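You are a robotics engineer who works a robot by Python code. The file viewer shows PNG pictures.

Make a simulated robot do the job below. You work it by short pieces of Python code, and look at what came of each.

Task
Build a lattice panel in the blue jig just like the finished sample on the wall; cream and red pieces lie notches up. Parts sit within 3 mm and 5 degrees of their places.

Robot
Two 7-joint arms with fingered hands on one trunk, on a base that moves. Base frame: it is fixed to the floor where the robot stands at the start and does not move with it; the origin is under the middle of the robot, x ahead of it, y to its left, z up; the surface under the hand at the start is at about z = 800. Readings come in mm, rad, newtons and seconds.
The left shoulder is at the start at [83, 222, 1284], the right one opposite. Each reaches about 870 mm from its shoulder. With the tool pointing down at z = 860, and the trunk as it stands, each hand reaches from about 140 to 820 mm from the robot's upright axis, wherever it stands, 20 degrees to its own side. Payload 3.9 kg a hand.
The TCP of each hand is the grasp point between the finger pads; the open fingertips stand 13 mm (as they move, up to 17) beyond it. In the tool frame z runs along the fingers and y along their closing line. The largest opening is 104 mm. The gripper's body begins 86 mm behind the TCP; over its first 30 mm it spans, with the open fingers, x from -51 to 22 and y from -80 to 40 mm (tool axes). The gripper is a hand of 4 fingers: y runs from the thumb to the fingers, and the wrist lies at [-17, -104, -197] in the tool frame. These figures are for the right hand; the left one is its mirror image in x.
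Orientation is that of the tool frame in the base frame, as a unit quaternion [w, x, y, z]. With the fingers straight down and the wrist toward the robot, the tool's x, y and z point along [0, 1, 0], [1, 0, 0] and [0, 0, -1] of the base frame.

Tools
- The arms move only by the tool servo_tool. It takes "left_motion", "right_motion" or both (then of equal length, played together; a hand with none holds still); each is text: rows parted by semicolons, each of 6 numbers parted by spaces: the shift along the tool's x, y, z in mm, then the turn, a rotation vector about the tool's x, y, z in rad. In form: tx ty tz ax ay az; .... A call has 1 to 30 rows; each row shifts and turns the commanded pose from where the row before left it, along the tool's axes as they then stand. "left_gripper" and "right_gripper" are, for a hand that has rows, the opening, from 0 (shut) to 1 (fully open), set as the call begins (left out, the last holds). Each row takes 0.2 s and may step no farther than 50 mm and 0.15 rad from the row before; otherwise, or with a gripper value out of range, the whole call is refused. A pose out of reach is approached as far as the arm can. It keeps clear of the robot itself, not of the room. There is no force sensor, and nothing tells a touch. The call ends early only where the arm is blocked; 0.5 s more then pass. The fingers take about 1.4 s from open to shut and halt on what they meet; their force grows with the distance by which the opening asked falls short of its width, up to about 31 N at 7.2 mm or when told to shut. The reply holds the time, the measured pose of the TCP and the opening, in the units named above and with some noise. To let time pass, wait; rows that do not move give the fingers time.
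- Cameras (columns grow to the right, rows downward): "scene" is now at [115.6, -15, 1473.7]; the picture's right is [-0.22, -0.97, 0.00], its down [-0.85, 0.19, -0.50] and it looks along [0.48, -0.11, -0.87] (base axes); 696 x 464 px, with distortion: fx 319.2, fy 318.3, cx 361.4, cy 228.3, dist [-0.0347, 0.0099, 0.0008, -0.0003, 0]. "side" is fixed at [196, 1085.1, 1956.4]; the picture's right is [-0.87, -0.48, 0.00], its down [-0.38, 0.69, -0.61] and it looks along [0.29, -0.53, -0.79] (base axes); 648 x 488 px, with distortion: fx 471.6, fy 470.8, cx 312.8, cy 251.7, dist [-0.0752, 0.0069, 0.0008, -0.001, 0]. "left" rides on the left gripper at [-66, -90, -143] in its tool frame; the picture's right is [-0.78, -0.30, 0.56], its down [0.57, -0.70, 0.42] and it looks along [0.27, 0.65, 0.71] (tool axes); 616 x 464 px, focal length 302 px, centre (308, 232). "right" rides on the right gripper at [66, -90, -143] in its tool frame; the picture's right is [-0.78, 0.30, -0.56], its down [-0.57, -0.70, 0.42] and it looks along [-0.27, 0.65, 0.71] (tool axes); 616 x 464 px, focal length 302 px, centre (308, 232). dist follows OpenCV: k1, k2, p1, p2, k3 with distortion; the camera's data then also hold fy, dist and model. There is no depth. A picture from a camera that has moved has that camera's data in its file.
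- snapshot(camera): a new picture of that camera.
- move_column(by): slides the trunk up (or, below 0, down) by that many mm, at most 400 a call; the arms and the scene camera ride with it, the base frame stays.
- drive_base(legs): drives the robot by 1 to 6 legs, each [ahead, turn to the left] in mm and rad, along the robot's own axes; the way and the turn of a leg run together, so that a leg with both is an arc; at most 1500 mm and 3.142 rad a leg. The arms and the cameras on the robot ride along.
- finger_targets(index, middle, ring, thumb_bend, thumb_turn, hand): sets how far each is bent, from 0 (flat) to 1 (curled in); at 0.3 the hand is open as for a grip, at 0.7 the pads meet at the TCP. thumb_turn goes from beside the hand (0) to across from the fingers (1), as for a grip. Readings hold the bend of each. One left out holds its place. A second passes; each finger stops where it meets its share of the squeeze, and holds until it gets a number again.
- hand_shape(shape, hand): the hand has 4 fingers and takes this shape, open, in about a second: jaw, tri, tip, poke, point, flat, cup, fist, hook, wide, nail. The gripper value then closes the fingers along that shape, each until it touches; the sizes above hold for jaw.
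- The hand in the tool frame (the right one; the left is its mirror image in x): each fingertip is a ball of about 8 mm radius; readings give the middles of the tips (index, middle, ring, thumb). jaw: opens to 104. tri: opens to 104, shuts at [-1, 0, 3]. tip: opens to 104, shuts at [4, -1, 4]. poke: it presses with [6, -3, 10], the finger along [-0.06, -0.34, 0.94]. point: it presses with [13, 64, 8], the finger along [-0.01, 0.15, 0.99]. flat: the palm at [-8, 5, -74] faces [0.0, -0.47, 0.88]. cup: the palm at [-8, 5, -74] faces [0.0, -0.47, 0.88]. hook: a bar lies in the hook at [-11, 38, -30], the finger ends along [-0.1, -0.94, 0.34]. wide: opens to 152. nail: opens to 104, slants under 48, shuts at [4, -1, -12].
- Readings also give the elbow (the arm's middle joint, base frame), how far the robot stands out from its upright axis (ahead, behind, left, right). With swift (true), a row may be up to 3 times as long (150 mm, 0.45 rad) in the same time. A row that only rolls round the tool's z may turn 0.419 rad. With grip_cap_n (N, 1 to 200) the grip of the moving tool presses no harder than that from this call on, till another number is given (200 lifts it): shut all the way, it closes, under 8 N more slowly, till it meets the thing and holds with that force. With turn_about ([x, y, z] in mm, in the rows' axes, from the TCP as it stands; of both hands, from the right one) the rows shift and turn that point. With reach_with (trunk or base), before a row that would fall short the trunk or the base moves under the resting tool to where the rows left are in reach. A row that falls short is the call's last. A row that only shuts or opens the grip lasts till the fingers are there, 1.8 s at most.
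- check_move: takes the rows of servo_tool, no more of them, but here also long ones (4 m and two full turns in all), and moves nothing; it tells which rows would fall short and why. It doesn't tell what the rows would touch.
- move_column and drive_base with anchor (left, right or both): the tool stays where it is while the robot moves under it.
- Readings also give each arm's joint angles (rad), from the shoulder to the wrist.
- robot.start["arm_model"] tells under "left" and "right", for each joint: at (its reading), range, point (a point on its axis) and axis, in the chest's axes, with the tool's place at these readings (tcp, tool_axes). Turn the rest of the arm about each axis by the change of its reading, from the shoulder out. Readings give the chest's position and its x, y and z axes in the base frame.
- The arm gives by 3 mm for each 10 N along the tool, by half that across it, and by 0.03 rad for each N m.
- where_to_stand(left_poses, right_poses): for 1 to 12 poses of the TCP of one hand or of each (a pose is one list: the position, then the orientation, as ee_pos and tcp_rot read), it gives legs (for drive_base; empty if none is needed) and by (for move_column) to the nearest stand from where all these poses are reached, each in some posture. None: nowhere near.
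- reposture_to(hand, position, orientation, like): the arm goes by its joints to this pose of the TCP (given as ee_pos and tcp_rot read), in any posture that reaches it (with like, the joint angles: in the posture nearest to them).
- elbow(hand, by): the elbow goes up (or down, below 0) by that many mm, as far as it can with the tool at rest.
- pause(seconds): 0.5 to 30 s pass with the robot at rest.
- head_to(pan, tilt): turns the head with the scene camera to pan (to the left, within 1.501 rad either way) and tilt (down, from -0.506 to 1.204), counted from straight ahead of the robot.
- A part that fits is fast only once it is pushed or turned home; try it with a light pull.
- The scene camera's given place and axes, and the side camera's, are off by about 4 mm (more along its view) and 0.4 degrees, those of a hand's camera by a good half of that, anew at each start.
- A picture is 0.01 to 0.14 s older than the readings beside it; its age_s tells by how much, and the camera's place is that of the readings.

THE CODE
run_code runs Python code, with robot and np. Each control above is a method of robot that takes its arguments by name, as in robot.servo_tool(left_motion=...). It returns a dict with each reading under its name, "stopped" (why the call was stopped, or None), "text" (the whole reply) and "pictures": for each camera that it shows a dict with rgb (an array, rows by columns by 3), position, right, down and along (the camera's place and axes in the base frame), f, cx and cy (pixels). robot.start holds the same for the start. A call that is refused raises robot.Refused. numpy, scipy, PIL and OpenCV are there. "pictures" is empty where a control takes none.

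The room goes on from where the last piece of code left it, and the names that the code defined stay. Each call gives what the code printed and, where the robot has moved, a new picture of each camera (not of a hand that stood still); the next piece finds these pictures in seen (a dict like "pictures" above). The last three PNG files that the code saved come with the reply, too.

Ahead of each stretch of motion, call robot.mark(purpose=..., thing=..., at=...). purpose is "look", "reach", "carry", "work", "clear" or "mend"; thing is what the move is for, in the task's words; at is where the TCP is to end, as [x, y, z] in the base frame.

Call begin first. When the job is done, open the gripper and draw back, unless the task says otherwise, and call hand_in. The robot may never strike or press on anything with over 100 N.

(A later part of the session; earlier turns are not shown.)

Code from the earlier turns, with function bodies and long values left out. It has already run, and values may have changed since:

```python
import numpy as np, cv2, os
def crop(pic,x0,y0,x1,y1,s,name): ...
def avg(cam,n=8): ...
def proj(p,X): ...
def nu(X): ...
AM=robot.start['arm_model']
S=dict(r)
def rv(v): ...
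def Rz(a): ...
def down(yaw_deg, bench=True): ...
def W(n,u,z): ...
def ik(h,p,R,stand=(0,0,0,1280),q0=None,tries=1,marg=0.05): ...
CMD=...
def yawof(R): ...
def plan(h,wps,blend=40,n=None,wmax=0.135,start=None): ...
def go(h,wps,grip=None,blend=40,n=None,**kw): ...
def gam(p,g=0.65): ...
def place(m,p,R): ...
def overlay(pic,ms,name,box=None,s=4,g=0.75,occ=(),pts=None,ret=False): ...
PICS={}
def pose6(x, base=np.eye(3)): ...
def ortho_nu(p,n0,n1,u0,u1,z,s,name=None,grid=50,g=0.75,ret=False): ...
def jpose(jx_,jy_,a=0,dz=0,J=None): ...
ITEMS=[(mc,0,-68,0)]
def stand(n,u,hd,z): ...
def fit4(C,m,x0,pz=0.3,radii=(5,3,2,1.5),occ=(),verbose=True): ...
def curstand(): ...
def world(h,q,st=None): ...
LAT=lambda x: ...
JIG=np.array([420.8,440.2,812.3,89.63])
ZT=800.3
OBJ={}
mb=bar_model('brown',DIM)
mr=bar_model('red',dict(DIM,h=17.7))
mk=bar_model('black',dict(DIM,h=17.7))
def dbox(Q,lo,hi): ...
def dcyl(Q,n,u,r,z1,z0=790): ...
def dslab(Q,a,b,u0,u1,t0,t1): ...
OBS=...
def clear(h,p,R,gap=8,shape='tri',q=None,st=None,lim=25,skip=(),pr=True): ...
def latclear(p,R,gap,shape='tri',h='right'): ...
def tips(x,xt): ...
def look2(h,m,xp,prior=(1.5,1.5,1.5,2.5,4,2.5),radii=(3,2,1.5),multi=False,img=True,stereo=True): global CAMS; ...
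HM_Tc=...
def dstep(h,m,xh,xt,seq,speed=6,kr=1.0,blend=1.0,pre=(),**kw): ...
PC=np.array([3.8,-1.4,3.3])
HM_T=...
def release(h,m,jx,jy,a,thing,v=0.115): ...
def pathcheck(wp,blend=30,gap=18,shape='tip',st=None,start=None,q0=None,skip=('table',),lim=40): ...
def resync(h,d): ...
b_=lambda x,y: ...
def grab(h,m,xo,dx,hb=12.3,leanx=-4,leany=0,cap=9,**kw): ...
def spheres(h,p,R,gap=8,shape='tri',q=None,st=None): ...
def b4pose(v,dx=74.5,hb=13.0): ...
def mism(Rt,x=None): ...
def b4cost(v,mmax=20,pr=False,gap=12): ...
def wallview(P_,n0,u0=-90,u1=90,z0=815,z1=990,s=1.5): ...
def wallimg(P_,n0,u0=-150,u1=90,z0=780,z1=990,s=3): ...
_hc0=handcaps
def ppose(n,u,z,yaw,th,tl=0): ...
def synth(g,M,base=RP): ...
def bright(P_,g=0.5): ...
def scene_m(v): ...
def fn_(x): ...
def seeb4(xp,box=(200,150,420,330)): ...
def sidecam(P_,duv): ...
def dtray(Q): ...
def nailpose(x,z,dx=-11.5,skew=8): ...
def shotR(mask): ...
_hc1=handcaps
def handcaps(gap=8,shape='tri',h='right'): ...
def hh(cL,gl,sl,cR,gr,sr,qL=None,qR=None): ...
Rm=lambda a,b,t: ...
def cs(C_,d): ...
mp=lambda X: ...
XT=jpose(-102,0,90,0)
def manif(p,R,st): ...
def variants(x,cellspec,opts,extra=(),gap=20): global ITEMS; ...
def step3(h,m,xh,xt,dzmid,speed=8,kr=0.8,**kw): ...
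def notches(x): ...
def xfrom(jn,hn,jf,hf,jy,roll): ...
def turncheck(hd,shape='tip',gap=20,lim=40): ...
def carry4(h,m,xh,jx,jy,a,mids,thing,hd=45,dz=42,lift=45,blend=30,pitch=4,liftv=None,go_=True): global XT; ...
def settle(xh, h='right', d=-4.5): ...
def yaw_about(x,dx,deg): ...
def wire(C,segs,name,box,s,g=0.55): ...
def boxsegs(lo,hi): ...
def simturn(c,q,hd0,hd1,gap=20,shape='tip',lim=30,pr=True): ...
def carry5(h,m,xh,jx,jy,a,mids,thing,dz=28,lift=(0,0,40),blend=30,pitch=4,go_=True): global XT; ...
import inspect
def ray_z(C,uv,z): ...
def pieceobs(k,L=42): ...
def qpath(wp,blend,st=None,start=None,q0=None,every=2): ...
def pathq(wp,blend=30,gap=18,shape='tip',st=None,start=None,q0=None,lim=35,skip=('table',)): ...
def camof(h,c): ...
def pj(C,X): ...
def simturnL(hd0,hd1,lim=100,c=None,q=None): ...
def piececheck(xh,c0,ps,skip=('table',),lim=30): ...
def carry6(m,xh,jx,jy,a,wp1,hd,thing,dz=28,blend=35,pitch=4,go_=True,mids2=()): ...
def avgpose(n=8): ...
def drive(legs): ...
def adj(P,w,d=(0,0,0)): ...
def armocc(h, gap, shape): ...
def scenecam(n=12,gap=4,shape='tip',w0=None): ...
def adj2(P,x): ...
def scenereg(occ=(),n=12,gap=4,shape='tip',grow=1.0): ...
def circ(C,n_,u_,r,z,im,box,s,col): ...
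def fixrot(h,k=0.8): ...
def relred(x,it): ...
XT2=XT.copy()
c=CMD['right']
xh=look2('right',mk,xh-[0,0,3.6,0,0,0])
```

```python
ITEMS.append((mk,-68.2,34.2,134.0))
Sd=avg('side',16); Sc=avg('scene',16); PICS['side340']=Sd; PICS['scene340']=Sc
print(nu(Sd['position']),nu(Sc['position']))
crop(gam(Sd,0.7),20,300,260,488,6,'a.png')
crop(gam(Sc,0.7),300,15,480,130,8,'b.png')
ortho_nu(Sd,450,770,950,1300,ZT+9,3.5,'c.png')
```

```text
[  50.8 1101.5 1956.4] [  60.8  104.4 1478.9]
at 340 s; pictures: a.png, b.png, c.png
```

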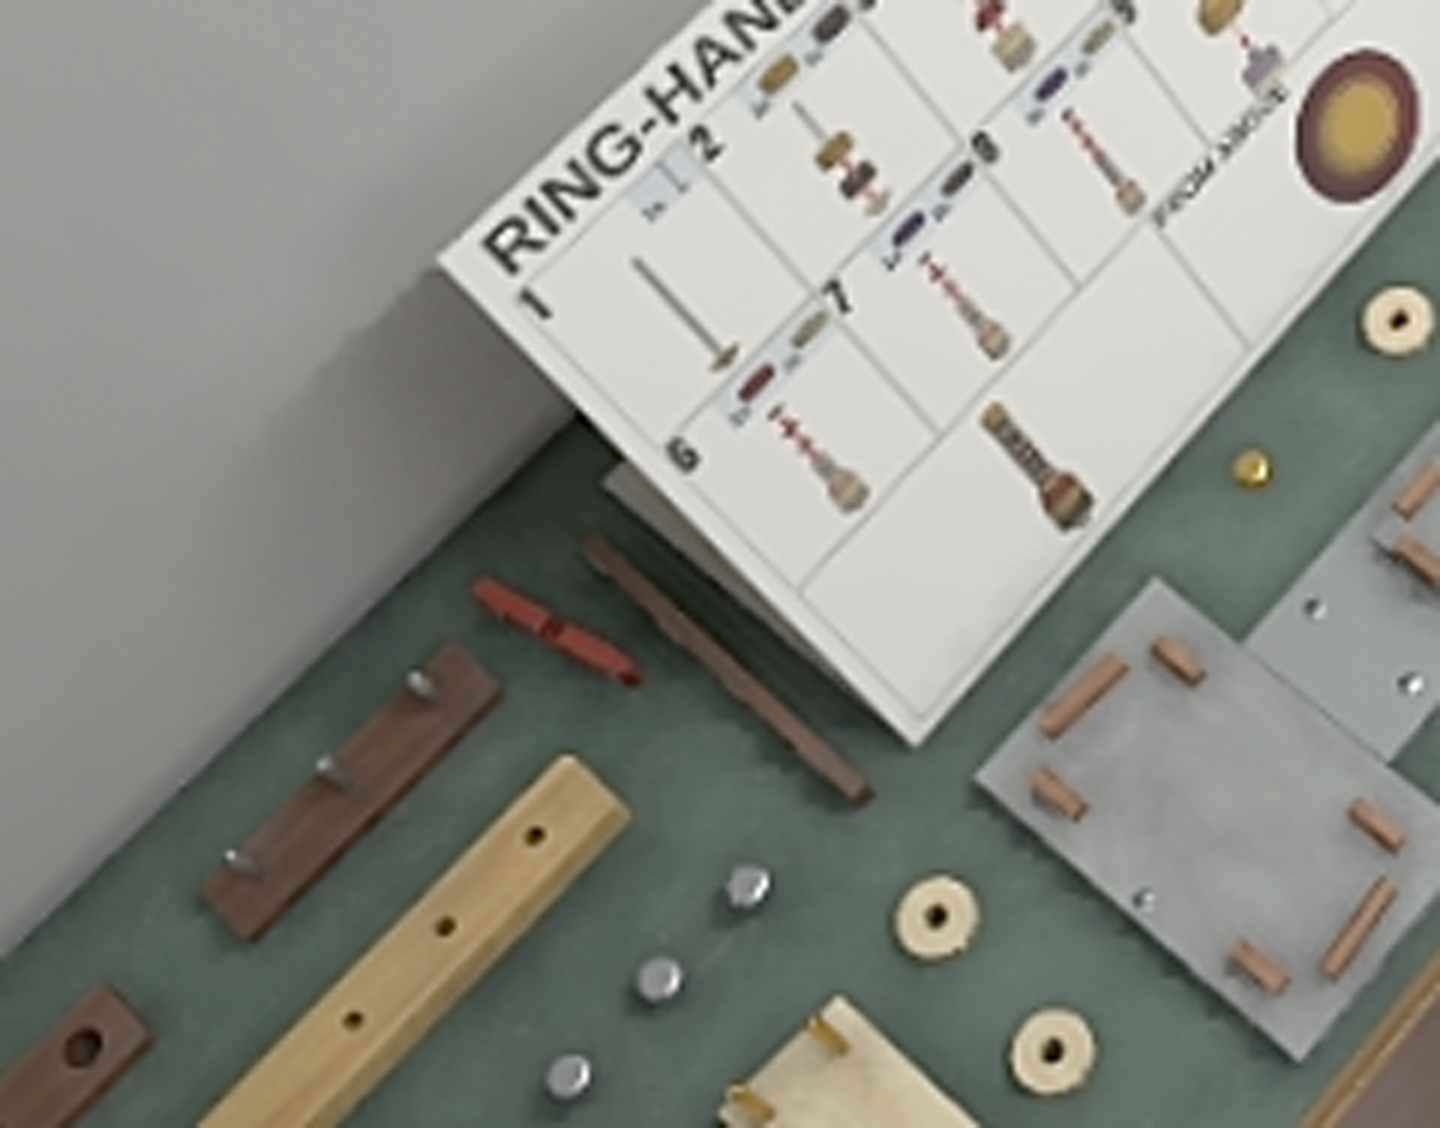

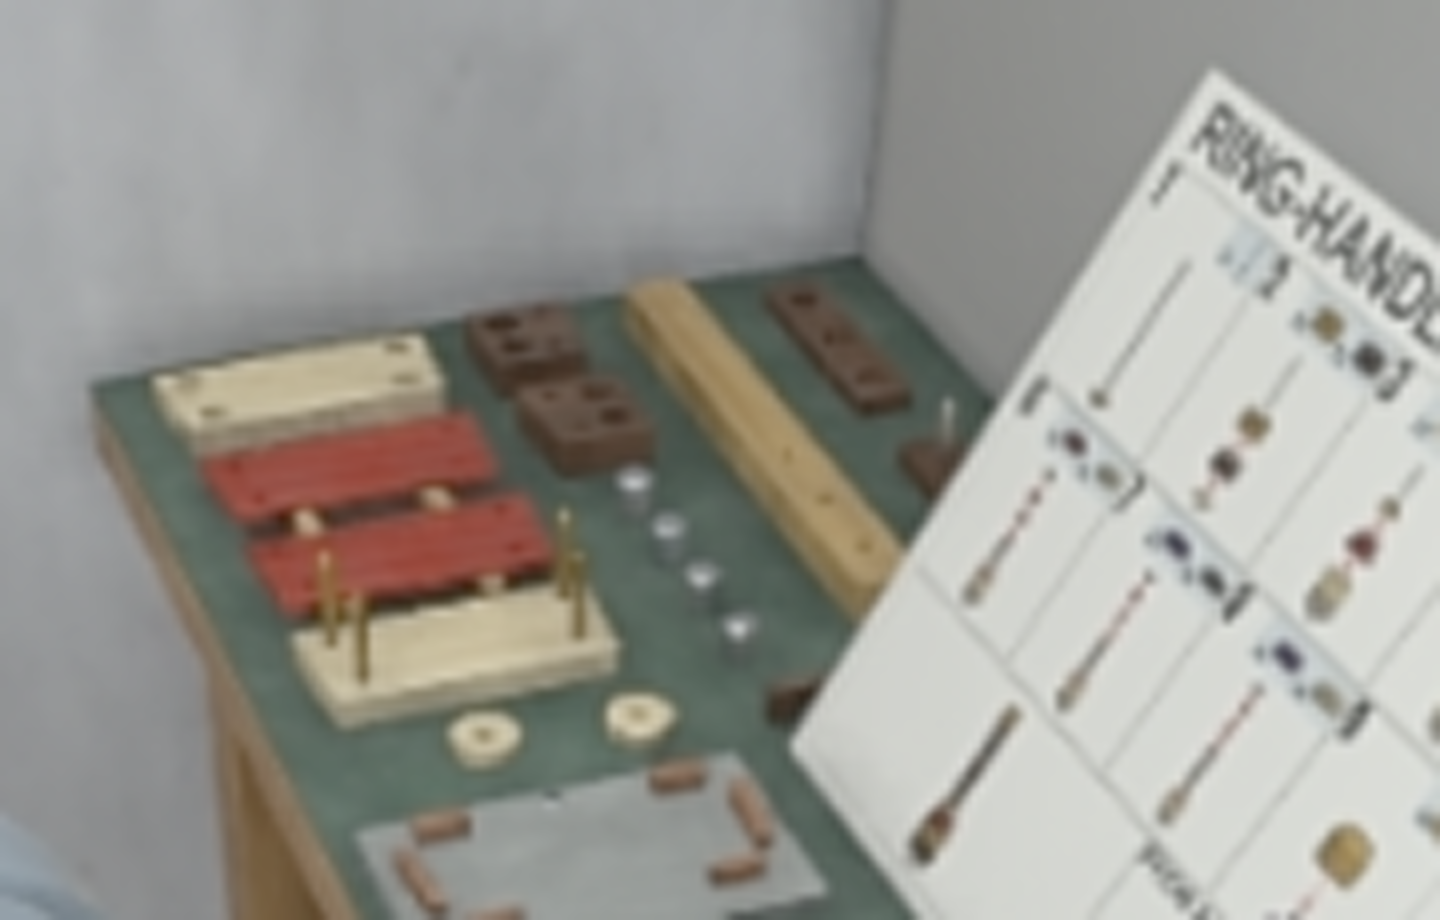

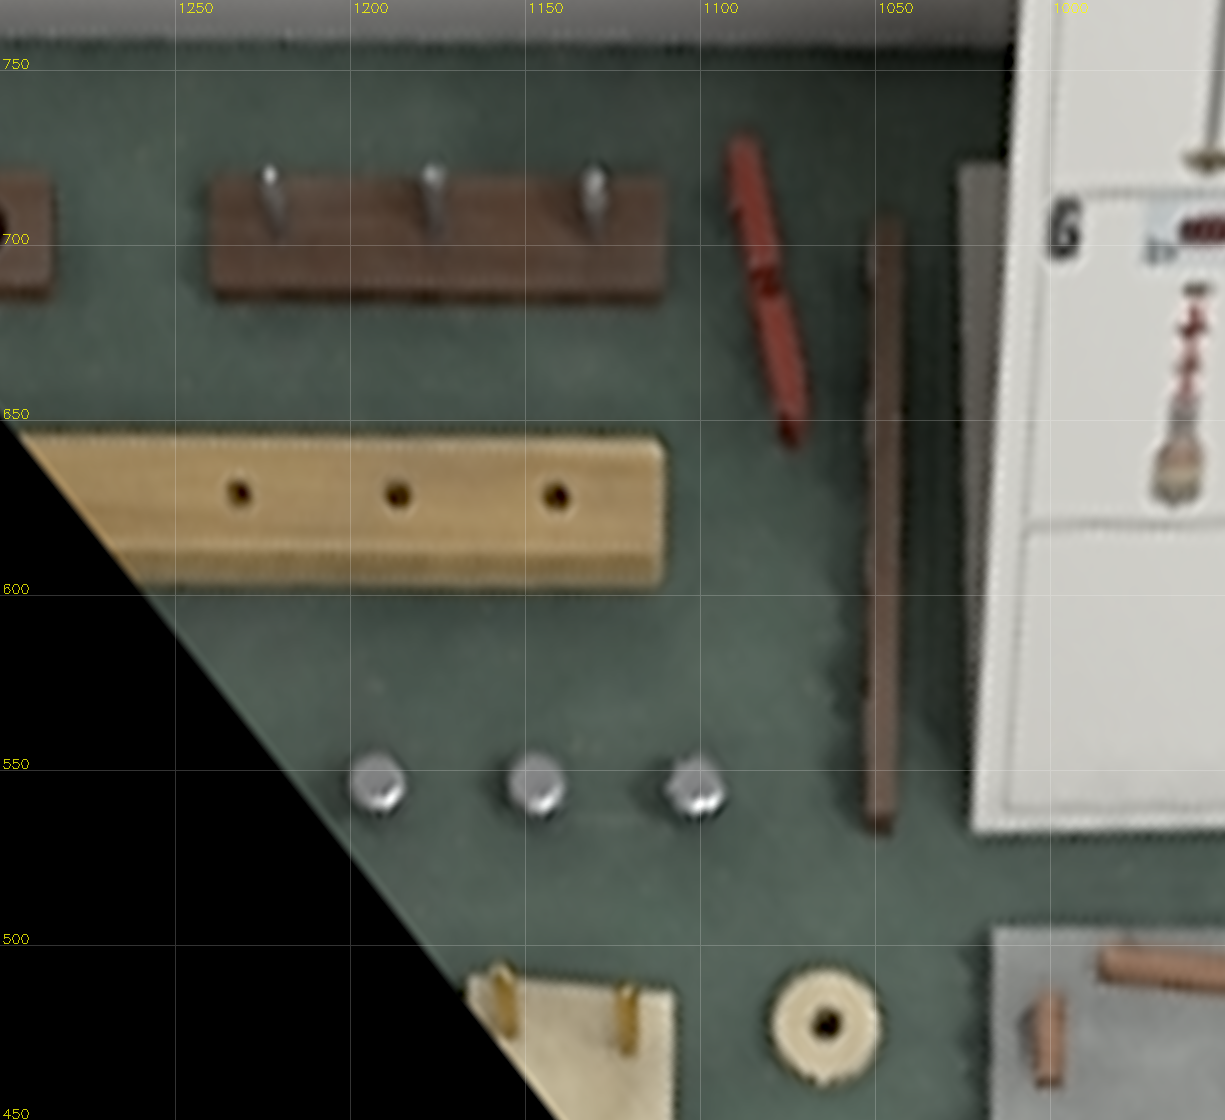

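```python
def adj3(P,x,X0):
    q=dict(P); q['src']=P; Rr=rv(P['along']*np.radians(x[2])+P['right']*x[1]/P['f']-P['down']*x[0]/P['f']); d=X0-P['position']; q['position']=P['position']+d/np.linalg.norm(d)*x[3]
    for k in('right','down','along'): q[k]=Rr@P[k]
    return q
X0=W(420,440,820)
overlay(Sd,[LAT(JIG)],'a.png',box=(280,230,410,345),s=9)
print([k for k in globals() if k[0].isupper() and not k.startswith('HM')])
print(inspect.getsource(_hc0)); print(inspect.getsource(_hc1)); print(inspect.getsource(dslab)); print(PC)
```

```text
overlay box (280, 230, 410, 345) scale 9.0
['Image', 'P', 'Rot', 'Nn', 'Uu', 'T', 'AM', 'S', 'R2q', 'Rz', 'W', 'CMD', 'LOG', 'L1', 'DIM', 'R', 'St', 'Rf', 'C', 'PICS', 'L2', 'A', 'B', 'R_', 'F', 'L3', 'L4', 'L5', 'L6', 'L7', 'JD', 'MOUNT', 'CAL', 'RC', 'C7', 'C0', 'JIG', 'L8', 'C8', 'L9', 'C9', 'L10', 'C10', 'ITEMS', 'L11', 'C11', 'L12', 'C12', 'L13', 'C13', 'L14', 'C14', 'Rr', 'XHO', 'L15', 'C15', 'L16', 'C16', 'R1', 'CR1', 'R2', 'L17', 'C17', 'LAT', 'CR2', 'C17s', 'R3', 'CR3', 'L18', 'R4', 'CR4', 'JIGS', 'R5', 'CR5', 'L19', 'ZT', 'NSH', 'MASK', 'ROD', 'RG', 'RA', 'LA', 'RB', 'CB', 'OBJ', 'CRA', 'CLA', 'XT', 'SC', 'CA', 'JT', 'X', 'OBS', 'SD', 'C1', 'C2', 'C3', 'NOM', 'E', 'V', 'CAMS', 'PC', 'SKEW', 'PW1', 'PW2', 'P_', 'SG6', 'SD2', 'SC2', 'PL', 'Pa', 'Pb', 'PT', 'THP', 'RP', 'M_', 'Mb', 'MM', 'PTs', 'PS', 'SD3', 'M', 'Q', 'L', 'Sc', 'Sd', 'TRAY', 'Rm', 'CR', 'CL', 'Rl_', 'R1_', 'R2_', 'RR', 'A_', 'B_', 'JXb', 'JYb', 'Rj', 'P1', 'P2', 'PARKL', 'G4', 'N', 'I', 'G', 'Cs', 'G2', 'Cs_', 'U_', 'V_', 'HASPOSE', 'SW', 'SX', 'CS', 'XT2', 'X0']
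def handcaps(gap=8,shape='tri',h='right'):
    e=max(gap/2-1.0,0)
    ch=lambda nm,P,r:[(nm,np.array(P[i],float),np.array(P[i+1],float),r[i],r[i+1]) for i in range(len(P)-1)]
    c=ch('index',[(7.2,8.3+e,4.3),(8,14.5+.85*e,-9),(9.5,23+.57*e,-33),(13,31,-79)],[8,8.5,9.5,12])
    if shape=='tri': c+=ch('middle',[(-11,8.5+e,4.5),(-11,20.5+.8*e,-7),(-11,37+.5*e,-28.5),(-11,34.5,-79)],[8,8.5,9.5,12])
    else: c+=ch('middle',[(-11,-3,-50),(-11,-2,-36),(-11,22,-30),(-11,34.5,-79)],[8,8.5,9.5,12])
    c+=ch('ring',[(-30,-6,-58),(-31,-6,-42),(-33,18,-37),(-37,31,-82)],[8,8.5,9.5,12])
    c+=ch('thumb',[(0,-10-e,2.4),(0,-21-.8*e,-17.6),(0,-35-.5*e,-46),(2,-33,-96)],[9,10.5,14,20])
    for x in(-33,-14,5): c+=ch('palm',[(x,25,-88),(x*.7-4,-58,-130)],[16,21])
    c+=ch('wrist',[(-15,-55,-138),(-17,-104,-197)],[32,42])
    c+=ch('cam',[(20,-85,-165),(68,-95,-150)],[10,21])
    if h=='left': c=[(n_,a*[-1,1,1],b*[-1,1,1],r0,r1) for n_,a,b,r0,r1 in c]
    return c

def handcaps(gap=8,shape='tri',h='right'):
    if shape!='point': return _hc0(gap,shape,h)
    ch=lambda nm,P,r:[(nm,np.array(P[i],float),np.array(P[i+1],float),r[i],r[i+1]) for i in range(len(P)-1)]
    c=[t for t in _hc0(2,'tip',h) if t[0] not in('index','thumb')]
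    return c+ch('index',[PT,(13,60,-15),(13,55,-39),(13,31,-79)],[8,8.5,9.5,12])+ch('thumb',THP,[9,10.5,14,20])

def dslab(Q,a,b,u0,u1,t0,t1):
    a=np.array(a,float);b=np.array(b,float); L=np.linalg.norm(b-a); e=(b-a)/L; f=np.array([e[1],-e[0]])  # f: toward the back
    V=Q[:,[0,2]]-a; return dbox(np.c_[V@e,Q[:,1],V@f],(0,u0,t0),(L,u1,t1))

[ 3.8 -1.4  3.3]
at 340 s; pictures: a.png
```

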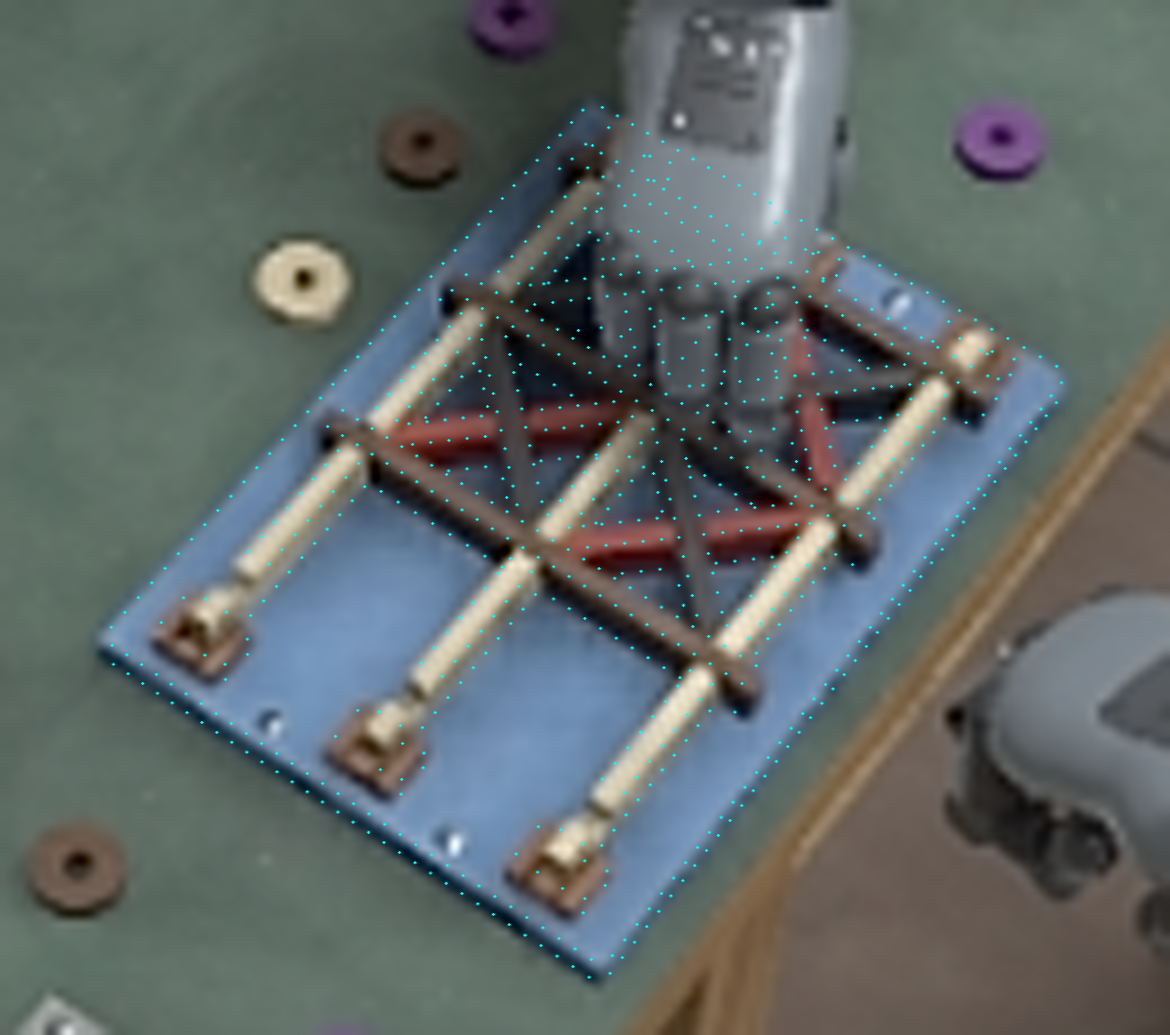

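```python
def ray(P,uv):
    # undistort by iteration on the projection
    d=P['along']+P['right']*(uv[0]-P['cx'])/P['f']+P['down']*(uv[1]-P['cy'])/P['f']
    for i in range(15):
        e=np.array(uv)-proj(P,P['position']+d*1000); d=d+P['right']*e[0]/P['f']+P['down']*e[1]/P['f']
    return d/np.linalg.norm(d)
def onz(P,uv,z): d=ray(P,uv); return nu(P['position']+d*(z-P['position'][2])/d[2])
def tri2(Pa,ua,Pb,ub):
    A_=np.c_[ray(Pa,ua),-ray(Pb,ub)]; t=np.linalg.lstsq(A_,Pb['position']-Pa['position'],rcond=None)[0]
    Xa=Pa['position']+A_[:,0]*t[0]; Xb=Pb['position']-A_[:,1]*t[1]; return nu((Xa+Xb)/2),round(float(np.linalg.norm(Xa-Xb)),1)
Sd2=adj3(Sd,[-0.3,0.0,0,0],X0); Sc2=adj3(Sc,[0.5,2.3,0,0],X0)
print('top',tri2(Sd2,(92.8,343.3),Sc2,(451.5,23.5)),'bottom',tri2(Sd2,(172.8,424.7),Sc2,(398.75,108.5)),onz(Sd2,(172.8,424.7),ZT+3))
xb3=fit4(Sd2,mb,[621,1047.5,ZT,-0.7],radii=(3,2,1.5)); xr6=fit4(Sd2,mr,[686,1081,ZT,10],radii=(3,2,1.5))
for nm,uv,z in (('beam top corners',(20+570/6,300+755/6),ZT+24),('',(20+618/6,300+800/6),ZT+24),('beam foot',(20+632/6,300+818/6),ZT),('plank',(20+452/6,300+643/6),ZT+9),('',(20+500/6,300+685/6),ZT+9),('pin base',(20+432/6,300+697/6),ZT+9),('foot corner',(20+603/6,300+483/6),ZT+2),('wall',(20+480/6,300+515/6),ZT)): print(nm,onz(Sd2,uv,z))
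overlay(Sd2,[place(mb,*pose6(xb3)),place(mr,*pose6(xr6))],'a.png',box=(80,370,190,450),s=12)
```

```text
top (array([ 686.8, 1022.9, 1068.6]), 9.0) bottom (array([ 535.1, 1020.7,  808.1]), 6.6) [ 533.6 1021.1  803.3]
fit n [68] rms 0.58 x [617.78, 1047.07, 800.3, -0.54] sd [0.78, 0.12, 0.3, 0.14]
fit n [27] rms 0.78 x [682.43, 1079.23, 800.29, 11.34] sd [3.78, 0.73, 0.3, 0.53]
beam top corners [ 633.8 1110.1  824.3]
 [ 604.5 1110.   824.3]
beam foot [ 606.2 1111.5  800.3]
plank [ 717.6 1110.3  809.3]
 [ 687.4 1109.3  809.3]
pin base [ 705.9 1130.1  809.3]
foot corner [ 725.8 1024.4  802.3]
wall [ 758.3 1066.8  800.3]
overlay box (80, 370, 190, 450) scale 12.0
at 340 s; pictures: a.png
```

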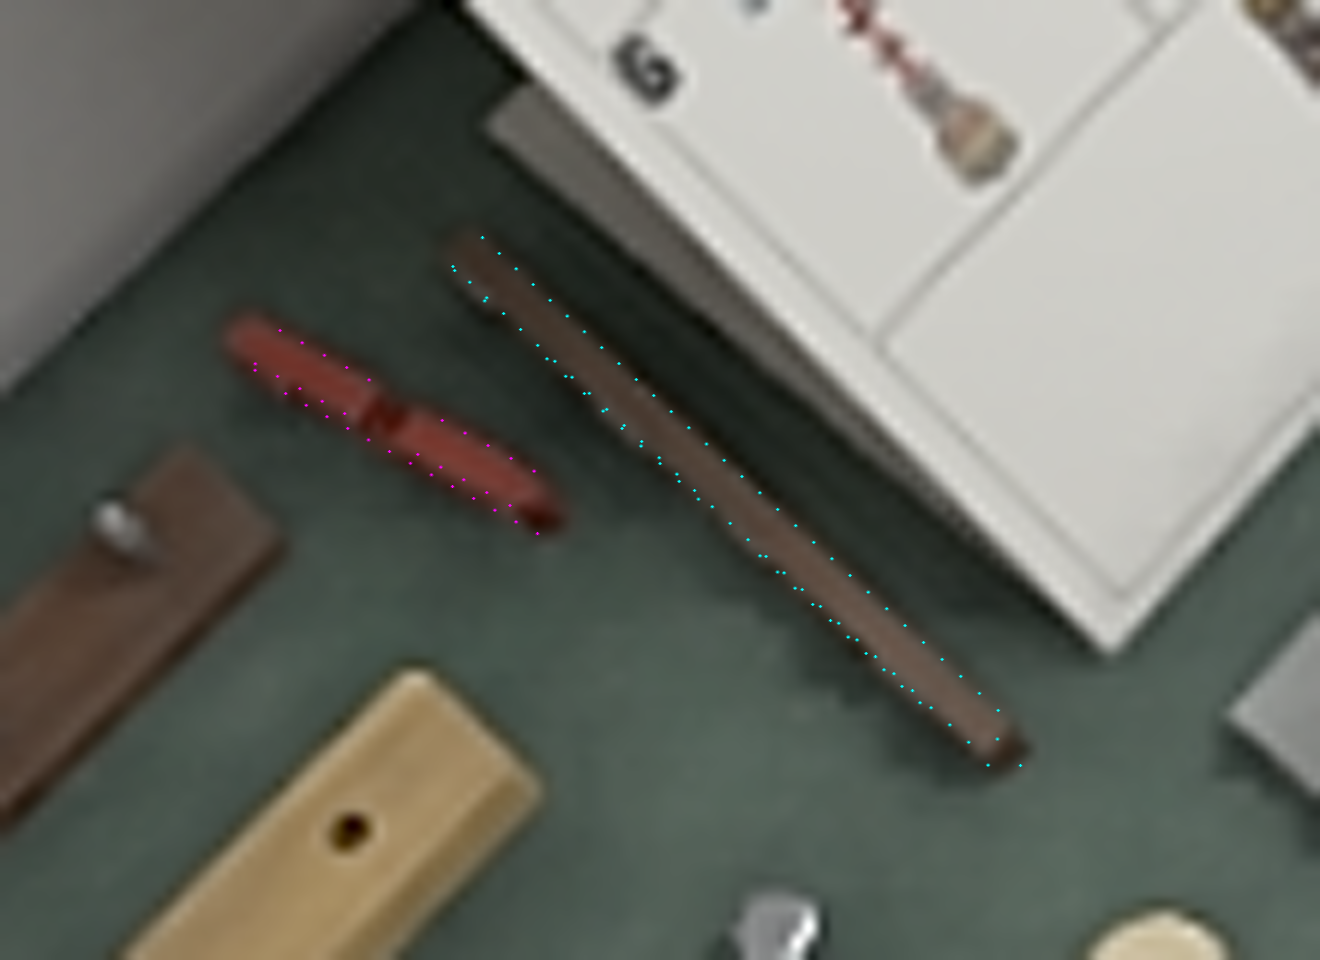

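```python
OBJ['b3']=np.array([618.5,1047.1,ZT,-0.5,0,0]); OBJ['r6']=np.array([683,1080,ZT,10.8,0,0])
OBS['signR']=lambda Q:dslab(Q,(532,800),(690,1066),596,1022.5,0,6)
OBS['footR']=lambda Q:dbox(Q,(535,596,790),(726,1024.5,803.5))
OBS['beam']=lambda Q:dbox(Q,(603,1110,790),(638,1420,825))
OBS['plank']=lambda Q:dbox(Q,(685,1109,790),(718,1240,810))
OBS['pins']=lambda Q:np.min([dcyl(Q,704,u_,3.5,850) for u_ in(1130,1175,1220)],0)
OBS['steel']=lambda Q:np.min([dcyl(Q,546,u_,9,816) for u_ in(1101,1147,1192)],0)
OBS['block']=lambda Q:np.min([dbox(Q,(343,1107,790),(488,1168,822))]+[dcyl(Q,n_,u_,4,872) for n_,u_ in((468,1121),(471,1155),(360,1121),(360,1155))],0)
OBS['b3']=pieceobs('b3',84); OBS['r6']=pieceobs('r6'); OBS['leftwall']=lambda Q:1440-Q[:,1]
print(HM_Tc,HM_T)
```

```text
[[(616, 262), (496, 185), (406, 153), (336, 185), (283, 265), (284, 274), (318, 283), (314, 290), (298, 284), (280, 296), (278, 330), (314, 345), (366, 360), (436, 325), (546, 464), (616, 464)]] [[(616, 262), (496, 185), (406, 153), (336, 185), (284, 255), (285, 274), (303, 280), (318, 262), (322, 275), (312, 298), (292, 296), (273, 312), (276, 342), (314, 352), (366, 366), (436, 325), (546, 464), (616, 464)]]
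at 340 s; pictures: none, as the robot has not moved
```

```python
PCL=PC*[-1,1,1]; PCT=np.array([1.0,-0.8,3.3])
def gL(x,dx,hb=12.5,leanx=0,leany=0,skew=0,pc=PCT,dy=0):
    p,R=pose6(np.array(x,float)); c=p+R@[dx,dy,hb]
    Rt=R@np.diag([1,-1,-1.])@rv([np.radians(leanx),0,0])@rv([0,np.radians(leany),0])@rv([0,0,np.radians(skew)])
    return c-Rt@pc,Rt
def cl_(g,gap,shape,skip,lim=12,h='left'): return {k:v for k,v in clear(h,*g,gap,shape,skip=skip,pr=False).items() if v[0]<lim}
g=gL(OBJ['b3'],0,leany=10); print('leany+ : body toward',nu(-g[1][:,2]*100)); g=gL(OBJ['b3'],0,leanx=-10); print('leanx- : body toward',nu(-g[1][:,2]*100)); print(yawof(gL(OBJ['b3'],0,skew=-25)[1]))
print('tri')
for dx in(-32,-22,22,32,44):
    for lx,ly in((0,0),(-10,0),(-15,0),(-12,-10)):
        print(dx,lx,ly,cl_(gL(OBJ['b3'],dx,13,lx,ly),17,'tri',('b3',),10))
print('tip')
for dx in(-32,-17,17):
    for lx,ly in((-4,0),(-12,0),(-12,-12)):
        print(dx,lx,ly,cl_(gL(OBJ['b3'],dx,12.5,lx,ly,-25,PCL),17,'tip',('b3',),10))
```

```text
leany+ : body toward [-17.4   0.2  98.5]
leanx- : body toward [ 0.2 17.4 98.5]
-65.5
tri
-32 0 0 {'table': (3.8, 'middle'), 'signR': (-17.0, 'palm'), 'footR': (2.5, 'middle')}
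-32 -10 0 {'table': (2.0, 'thumb'), 'signR': (-9.0, 'middle'), 'footR': (5.0, 'middle')}
-32 -15 0 {'table': (0.5, 'thumb'), 'signR': (-3.4, 'middle'), 'footR': (6.4, 'middle')}
-32 -12 -10 {'table': (1.6, 'thumb'), 'signR': (-2.8, 'index'), 'footR': (3.9, 'middle')}
-22 0 0 {'table': (3.8, 'middle'), 'signR': (-13.2, 'index'), 'footR': (2.4, 'middle')}
-22 -10 0 {'table': (2.0, 'thumb'), 'signR': (-5.0, 'index'), 'footR': (5.0, 'middle')}
-22 -15 0 {'table': (0.5, 'thumb'), 'signR': (0.2, 'index'), 'footR': (6.4, 'middle')}
-22 -12 -10 {'table': (1.6, 'thumb'), 'signR': (-1.4, 'index'), 'footR': (3.9, 'middle')}
22 0 0 {'table': (3.8, 'middle'), 'footR': (2.2, 'middle'), 'r6': (-5.4, 'thumb')}
22 -10 0 {'table': (2.0, 'thumb'), 'footR': (4.8, 'middle'), 'r6': (-6.7, 'thumb')}
22 -15 0 {'table': (0.5, 'thumb'), 'footR': (6.2, 'middle'), 'r6': (-6.7, 'thumb')}
22 -12 -10 {'table': (1.6, 'thumb'), 'footR': (3.7, 'middle'), 'r6': (-8.0, 'thumb')}
32 0 0 {'table': (3.8, 'middle'), 'footR': (2.2, 'middle'), 'r6': (-5.7, 'thumb')}
32 -10 0 {'table': (2.0, 'thumb'), 'footR': (4.8, 'middle'), 'r6': (-7.7, 'thumb')}
32 -15 0 {'table': (0.5, 'thumb'), 'footR': (6.2, 'middle'), 'r6': (-7.9, 'thumb')}
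32 -12 -10 {'wall': (8.5, 'wrist'), 'table': (1.6, 'thumb'), 'footR': (3.7, 'middle'), 'r6': (-7.5, 'thumb')}
44 0 0 {'table': (3.8, 'middle'), 'footR': (2.1, 'middle'), 'r6': (-3.7, 'thumb')}
44 -10 0 {'table': (2.0, 'thumb'), 'footR': (4.7, 'middle'), 'r6': (-5.3, 'thumb')}
44 -15 0 {'table': (0.5, 'thumb'), 'footR': (6.1, 'middle'), 'r6': (-7.2, 'thumb')}
44 -12 -10 {'wall': (-3.5, 'wrist'), 'table': (1.6, 'thumb'), 'footR': (3.6, 'middle'), 'r6': (-5.9, 'thumb')}
tip
-32 -4 0 {'table': (3.3, 'thumb'), 'signR': (-13.6, 'index'), 'footR': (3.1, 'index')}
-32 -12 0 {'table': (1.0, 'thumb'), 'signR': (-3.1, 'index'), 'footR': (5.3, 'index')}
-32 -12 -12 {'table': (1.7, 'thumb'), 'signR': (1.4, 'index'), 'footR': (4.5, 'index')}
-17 -4 0 {'table': (3.3, 'thumb'), 'signR': (-5.3, 'palm'), 'footR': (3.0, 'index')}
-17 -12 0 {'table': (1.0, 'thumb'), 'signR': (-0.3, 'index'), 'footR': (5.2, 'index')}
-17 -12 -12 {'table': (1.7, 'thumb'), 'footR': (4.4, 'index')}
17 -4 0 {'table': (3.3, 'thumb'), 'footR': (2.9, 'index'), 'r6': (2.2, 'thumb')}
17 -12 0 {'table': (1.0, 'thumb'), 'footR': (5.1, 'index'), 'r6': (2.0, 'thumb')}
17 -12 -12 {'table': (1.7, 'thumb'), 'footR': (4.3, 'index'), 'r6': (0.1, 'thumb')}
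at 340 s; pictures: none, as the robot has not moved
```

```python
print('r6 with b3 there')
for dx in(-13,-15,12,14):
    for lx,ly in((-4,0),(-4,8),(-4,15),(-10,10),(3,10)):
        g=gL(OBJ['r6'],dx,12.3,lx,ly,-25,PCL)
        print(dx,lx,ly,cl_(g,17,'tip',('r6','table'),14))
print('b3 tri no r6')
for dx in(24,28,32):
    for lx,ly in((0,0),(-5,0),(-5,5)): print(dx,lx,ly,cl_(gL(OBJ['b3'],dx,13,lx,ly),17,'tri',('b3','r6'),30))
```

```text
r6 with b3 there
-13 -4 0 {'beam': (11.8, 'thumb'), 'b3': (1.0, 'index')}
-13 -4 8 {'beam': (8.5, 'thumb'), 'b3': (1.0, 'index')}
-13 -4 15 {'beam': (5.7, 'thumb'), 'b3': (1.0, 'index')}
-13 -10 10 {'beam': (4.9, 'thumb'), 'b3': (2.5, 'index')}
-13 3 10 {'beam': (11.2, 'thumb'), 'b3': (-0.3, 'index')}
-15 -4 0 {'beam': (10.4, 'thumb'), 'b3': (0.6, 'index')}
-15 -4 8 {'beam': (7.2, 'thumb'), 'b3': (0.6, 'index')}
-15 -4 15 {'beam': (4.5, 'thumb'), 'b3': (0.6, 'index')}
-15 -10 10 {'beam': (3.6, 'thumb'), 'b3': (2.1, 'index')}
-15 3 10 {'beam': (10.1, 'thumb'), 'b3': (-0.5, 'index')}
12 -4 0 {'wall': (-4.9, 'ring'), 'plank': (2.7, 'thumb'), 'b3': (5.9, 'index')}
12 -4 8 {'wall': (7.3, 'ring'), 'plank': (2.4, 'thumb'), 'pins': (13.9, 'ring'), 'b3': (5.9, 'index')}
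12 -4 15 {'plank': (2.0, 'thumb'), 'b3': (5.8, 'index')}
12 -10 10 {'wall': (12.3, 'ring'), 'plank': (0.6, 'thumb'), 'pins': (8.4, 'ring'), 'b3': (7.1, 'index')}
12 3 10 {'wall': (8.4, 'ring'), 'plank': (3.1, 'thumb'), 'b3': (3.5, 'index')}
14 -4 0 {'wall': (-6.9, 'ring'), 'plank': (2.3, 'thumb'), 'pins': (12.2, 'thumb'), 'b3': (6.5, 'index')}
14 -4 8 {'wall': (5.4, 'ring'), 'plank': (2.1, 'thumb'), 'b3': (6.3, 'index')}
14 -4 15 {'plank': (1.7, 'thumb'), 'b3': (6.2, 'index')}
14 -10 10 {'wall': (10.4, 'ring'), 'plank': (0.3, 'thumb'), 'pins': (8.8, 'ring'), 'b3': (7.5, 'index')}
14 3 10 {'wall': (6.4, 'ring'), 'plank': (2.8, 'thumb'), 'b3': (4.0, 'index')}
b3 tri no r6
24 0 0 {'table': (3.8, 'middle'), 'signR': (13.0, 'palm'), 'footR': (2.2, 'middle'), 'beam': (26.5, 'thumb')}
24 -5 0 {'table': (3.4, 'thumb'), 'signR': (14.1, 'palm'), 'footR': (3.5, 'middle'), 'beam': (22.7, 'thumb')}
24 -5 5 {'table': (3.4, 'thumb'), 'signR': (7.9, 'palm'), 'footR': (3.2, 'index'), 'beam': (22.4, 'thumb')}
28 0 0 {'table': (3.8, 'middle'), 'signR': (16.3, 'palm'), 'footR': (2.2, 'middle'), 'beam': (27.1, 'thumb')}
28 -5 0 {'table': (3.4, 'thumb'), 'signR': (17.4, 'palm'), 'footR': (3.4, 'middle'), 'beam': (23.4, 'thumb')}
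28 -5 5 {'table': (3.4, 'thumb'), 'signR': (11.2, 'palm'), 'footR': (3.1, 'index'), 'beam': (22.8, 'thumb')}
32 0 0 {'table': (3.8, 'middle'), 'signR': (19.6, 'palm'), 'footR': (2.2, 'middle'), 'beam': (28.1, 'thumb')}
32 -5 0 {'table': (3.4, 'thumb'), 'signR': (20.8, 'palm'), 'footR': (3.4, 'middle'), 'beam': (24.6, 'thumb')}
32 -5 5 {'table': (3.4, 'thumb'), 'signR': (14.5, 'palm'), 'footR': (3.1, 'index'), 'beam': (23.6, 'thumb')}
at 340 s; pictures: none, as the robot has not moved
```

```python
def latc(h,c,gap,shape='tip'): return latclear(c[0],c[1],gap,shape,h)
for dx in(-15,-17,-20):
    for lx,ly,sk in((-8,-12,-25),(-10,-10,-25),(-8,-16,-25),(-6,-16,-25),(-8,-12,-32),(-10,-8,-32)):
        g=gL(OBJ['b3'],dx,12.5,lx,ly,sk,PCL); o=clear('left',*g,17,'tip',pr=False); o2=clear('left',g[0]+[0,0,18],g[1],17,'tip',pr=False)
        xt=jpose(102,0,90,0); xt[3]-=180; t=gL(xt,dx,12.5,lx,ly,sk,PCL); t4=(t[0]+[0,0,5],t[1])
        print(dx,lx,ly,sk,{k:o[k][0] for k in('signR','table','footR','beam','wall')},'up18',o2['signR'][0],'| seat',latc('left',t,3)['index'],latc('left',t,3)['thumb'],'h5',latc('left',t4,13)['index'],latc('left',t4,13)['thumb'])
print(jpose(102,0,90,0),jpose(68,34,45,0))
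```

```text
-15 -8 -12 -25 {'signR': 13.6, 'table': 2.8, 'footR': 3.3, 'beam': 22.0, 'wall': 70.0} up18 4.5 | seat -0.5 -5.0 h5 -0.1 0.1
-15 -10 -10 -25 {'signR': 11.1, 'table': 2.1, 'footR': 4.0, 'beam': 20.3, 'wall': 72.6} up18 2.4 | seat -0.2 -5.3 h5 -0.2 -0.4
-15 -8 -16 -25 {'signR': 19.2, 'table': 3.0, 'footR': 3.1, 'beam': 22.0, 'wall': 65.1} up18 10.0 | seat -0.8 -5.1 h5 0.0 0.2
-15 -6 -16 -25 {'signR': 18.8, 'table': 3.6, 'footR': 2.6, 'beam': 23.5, 'wall': 65.1} up18 10.3 | seat -0.9 -4.8 h5 -0.4 0.6
-15 -8 -12 -32 {'signR': 17.2, 'table': 3.3, 'footR': 3.2, 'beam': 23.8, 'wall': 68.9} up18 8.4 | seat -2.1 -4.0 h5 -1.9 1.4
-15 -10 -8 -32 {'signR': 12.3, 'table': 2.4, 'footR': 4.0, 'beam': 22.5, 'wall': 74.1} up18 3.7 | seat -1.6 -4.2 h5 -2.0 0.9
-17 -8 -12 -25 {'signR': 11.9, 'table': 2.8, 'footR': 3.3, 'beam': 22.1, 'wall': 72.0} up18 2.8 | seat 1.5 -3.5 h5 1.9 1.3
-17 -10 -10 -25 {'signR': 9.4, 'table': 2.1, 'footR': 4.0, 'beam': 20.5, 'wall': 74.6} up18 0.8 | seat 1.8 -3.7 h5 1.8 0.9
-17 -8 -16 -25 {'signR': 17.5, 'table': 3.0, 'footR': 3.1, 'beam': 22.0, 'wall': 67.1} up18 8.3 | seat 1.1 -3.6 h5 1.4 1.3
-17 -6 -16 -25 {'signR': 17.2, 'table': 3.6, 'footR': 2.6, 'beam': 23.5, 'wall': 67.1} up18 8.6 | seat 1.1 -3.4 h5 1.1 1.7
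-17 -8 -12 -32 {'signR': 15.8, 'table': 3.3, 'footR': 3.2, 'beam': 24.1, 'wall': 70.9} up18 6.7 | seat -0.1 -2.4 h5 0.0 2.7
-17 -10 -8 -32 {'signR': 10.7, 'table': 2.4, 'footR': 4.1, 'beam': 23.0, 'wall': 76.1} up18 2.2 | seat 0.3 -2.5 h5 -0.0 2.3
-20 -8 -12 -25 {'signR': 9.3, 'table': 2.8, 'footR': 3.3, 'beam': 22.5, 'wall': 75.0} up18 0.3 | seat 4.5 -0.8 h5 4.4 3.4
-20 -10 -10 -25 {'signR': 7.0, 'table': 2.1, 'footR': 4.0, 'beam': 21.1, 'wall': 77.6} up18 -1.4 | seat 4.7 -0.9 h5 4.8 3.1
-20 -8 -16 -25 {'signR': 14.9, 'table': 3.0, 'footR': 3.1, 'beam': 22.2, 'wall': 70.1} up18 5.7 | seat 3.8 -0.9 h5 3.9 3.4
-20 -6 -16 -25 {'signR': 14.9, 'table': 3.6, 'footR': 2.6, 'beam': 23.7, 'wall': 70.1} up18 6.0 | seat 3.4 -0.8 h5 3.6 3.8
-20 -8 -12 -32 {'signR': 13.3, 'table': 3.3, 'footR': 3.2, 'beam': 24.8, 'wall': 73.9} up18 4.2 | seat 2.8 0.4 h5 2.3 5.0
-20 -10 -8 -32 {'signR': 8.3, 'table': 2.4, 'footR': 4.1, 'beam': 23.9, 'wall': 79.1} up18 -0.0 | seat 3.3 0.3 h5 3.0 4.7
[421.45868268 542.1978732  812.3        179.63         0.
   0.        ] [387.23983072 508.41814303 812.3        134.63         0.
   0.        ]
at 340 s; pictures: none, as the robot has not moved
```

```python
def qof(h): return np.array(S[h+'_joint angles'])
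def margh(h,q):
    rg=np.array(AM[h]['range']); return np.minimum(q-rg[:,0],rg[:,1]-q)
def pathh(h,wp,blend=30,gap=18,shape='tip',st=None,start=None,q0=None,lim=35,skip=('table',),pr=True):
    st=st or curstand(); ps=plan(h,wp,blend,start=start); q=qof(h) if q0 is None else q0; worst={}; mm=9; dq=0; em=0; q6=9
    for p,R in ps:
        q_=q; e,q=ik(h,p,R,st,q0=q); mm=min(mm,margh(h,q).min()); dq=max(dq,np.abs(q-q_).max()); em=max(em,e); q6=min(q6,abs(q[5]))
        for k,v in clear(h,p,R,gap,shape,q,st,skip=skip,pr=False).items():
            if k not in worst or v[0]<worst[k][0]: worst[k]=v
    if pr: print('  ',len(ps),'rows q',np.round(q,2),'marg %.2f dq %.2f e %.1f |q6|min %.2f'%(mm,dq,em,q6),'elbow',nu(world(h,q,st)[2][3]).round(),{k:v for k,v in worst.items() if v[0]<lim})
    return q
def tostand(c,s0,s1):
    D=Rz(s1[2]-s0[2]); return np.array([s1[0],s1[1],0])+D@(c[0]-[s0[0],s0[1],0]),D@c[1]
GB=dict(hb=12.5,leanx=-8,leany=-17,skew=-27,pc=PCL); GR=dict(hb=12.3,leanx=-4,leany=0,skew=-25,pc=PCL)
gb=gL(OBJ['b3'],-21,**GB); xtb=jpose(102,0,90,0); xtb[3]-=180; tb=gL(xtb,-21,**GB)
gr=gL(OBJ['r6'],-13,**GR); xtr=jpose(68,34,45,8); xtr[3]-=180; tr=gL(xtr,-13,**GR)
print(nu(gb[0]),yawof(gb[1]),nu(tb[0]),nu(gr[0]),yawof(gr[1]),nu(tr[0]),yawof(tr[1]))
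s0=curstand()
for u0,hd in ((720,-10),(720,-25),(780,-20)):
    s1=stand(0,u0,hd,s0[3]); print('stand',u0,hd)
    L1=(W(370,u0+235,900),down(-60)); L0=tostand(L1,s1,s0); print(' left travel',nu(L0[0]),round(yawof(L0[1])))
    q=pathh('left',[L0],20,20,'tri')
    hv=(gb[0]-gb[1][:,2]*28,gb[1])
    q=pathh('left',[(W(540,1095,875),gb[1]),(hv[0]+W(-5,25,8),gb[1]),hv,gb],25,17,st=s1,start=L1,q0=q,skip=('table','b3','footR'),lim=20)
    q=pathh('left',[hv,(W(540,1085,880),gb[1]),(W(420,980,885),gb[1]),(tb[0]+[0,0,50],tb[1]),tb],40,4,st=s1,start=gb,q0=q,skip=('table','b3','footR'),lim=20)
    q=pathh('left',[(tb[0]+[0,0,50],tb[1]),(W(440,1000,890),gr[1]),(W(560,1110,880),gr[1]),(gr[0]+[0,0,40],gr[1]),gr],40,17,st=s1,start=tb,q0=q,skip=('table','b3','r6'),lim=20)
    q=pathh('left',[(gr[0]+[0,0,40],gr[1]),(W(560,1110,880),gr[1]),(W(440,1000,890),gr[1]),(tr[0]+[0,0,40],tr[1]),tr],40,4,st=s1,start=gr,q0=q,skip=('table','b3','r6'),lim=20)
```

```text
[ 602.3 1048.   814.7] -64.76780848789836 [405.3 543.1 826.7] [ 674.1 1078.9  815.9] -54.14643456461074 [381.3 515.2 835.9] -110.31643456461073
stand 720 -10
 left travel [ 25.7 439.3 900. ] -6
   6 rows q [ 1.13  1.99 -2.19  2.43  0.57 -0.03  0.34] marg 0.07 dq 0.32 e 0.3 |q6|min 0.03 elbow [-297.  411. 1363.] {}
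   9 rows q [ 0.83  0.85 -1.86  0.26 -0.03  1.34  1.38] marg 0.23 dq 0.66 e 0.3 |q6|min 0.16 elbow [ 337. 1062. 1146.] {'signR': (12.1, 'index'), 'r6': (15.7, 'ring')}
   18 rows q [ 1.35  0.53 -2.08  1.5  -0.56  0.02  2.5 ] marg 0.33 dq 0.41 e 0.2 |q6|min 0.02 elbow [ 410.  932. 1231.] {'signR': (11.3, 'index')}
   19 rows q [ 0.74  0.89 -1.38  0.32 -0.29  1.02  1.32] marg 0.29 dq 0.35 e 0.3 |q6|min 0.01 elbow [ 328. 1075. 1146.] {'wall': (19.6, 'ring'), 'beam': (11.8, 'thumb'), 'plank': (17.7, 'thumb'), 'pins': (15.7, 'ring')}
   20 rows q [ 1.12  0.44 -1.66  1.29 -1.07  0.56  2.  ] marg 0.46 dq 0.34 e 0.3 |q6|min 0.23 elbow [ 390.  923. 1170.] {'wall': (19.6, 'ring')}
stand 720 -25
 left travel [-88.5 431.3 900. ] 9
   8 rows q [ 1.16  2.35 -2.49  2.46  0.51  0.11  0.24] marg 0.05 dq 0.32 e 0.3 |q6|min 0.00 elbow [-345.  317. 1392.] {}
   9 rows q [ 0.67  1.32 -1.9   0.77  0.22  1.16  1.22] marg 0.14 dq 0.31 e 0.3 |q6|min 0.21 elbow [ 372. 1082. 1212.] {'signR': (12.1, 'index'), 'r6': (15.7, 'ring')}
   18 rows q [ 1.1   0.93 -1.93  1.85  0.07 -0.24  1.7 ] marg 0.34 dq 0.23 e 0.3 |q6|min 0.04 elbow [ 446.  950. 1215.] {'signR': (11.3, 'index')}
   19 rows q [ 0.17  1.07 -0.38  0.56 -0.87  1.04  1.42] marg 0.05 dq 0.86 e 0.3 |q6|min 0.01 elbow [ 322. 1087. 1136.] {'wall': (19.6, 'ring'), 'beam': (11.8, 'thumb'), 'plank': (17.7, 'thumb'), 'pins': (15.7, 'ring')}
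   20 rows q [ 0.58  0.67 -1.01  1.52 -1.69  0.83  2.23] marg 0.05 dq 0.32 e 0.2 |q6|min 0.36 elbow [ 379.  947. 1090.] {'wall': (19.6, 'ring')}
stand 780 -20
 left travel [-50.7 437.3 900. ] 4
   7 rows q [ 1.18  2.23 -2.42  2.46  0.58  0.05  0.22] marg 0.05 dq 0.32 e 0.3 |q6|min 0.02 elbow [-334.  349. 1382.] {}
   8 rows q [ 0.73  1.26 -1.7   0.9  -0.08  1.01  1.41] marg 0.14 dq 0.46 e 0.2 |q6|min 0.16 elbow [ 357. 1155. 1210.] {'signR': (12.0, 'index'), 'r6': (15.7, 'ring')}
   18 rows q [ 1.36  0.57 -2.11  1.54 -0.34 -0.1   2.4 ] marg 0.40 dq 0.21 e 0.3 |q6|min 0.02 elbow [ 443.  929. 1238.] {'signR': (11.3, 'index')}
   19 rows q [ 0.33  1.14 -0.79  0.8  -0.67  0.82  1.53] marg 0.22 dq 0.89 e 0.3 |q6|min 0.03 elbow [ 315. 1167. 1155.] {'wall': (19.6, 'ring'), 'beam': (11.8, 'thumb'), 'plank': (17.7, 'thumb'), 'pins': (15.7, 'ring')}
   20 rows q [ 1.15  0.49 -1.7   1.28 -1.02  0.47  2.09] marg 0.21 dq 0.65 e 0.3 |q6|min 0.08 elbow [ 426.  922. 1180.] {'wall': (19.6, 'ring')}
at 340 s; pictures: none, as the robot has not moved
```

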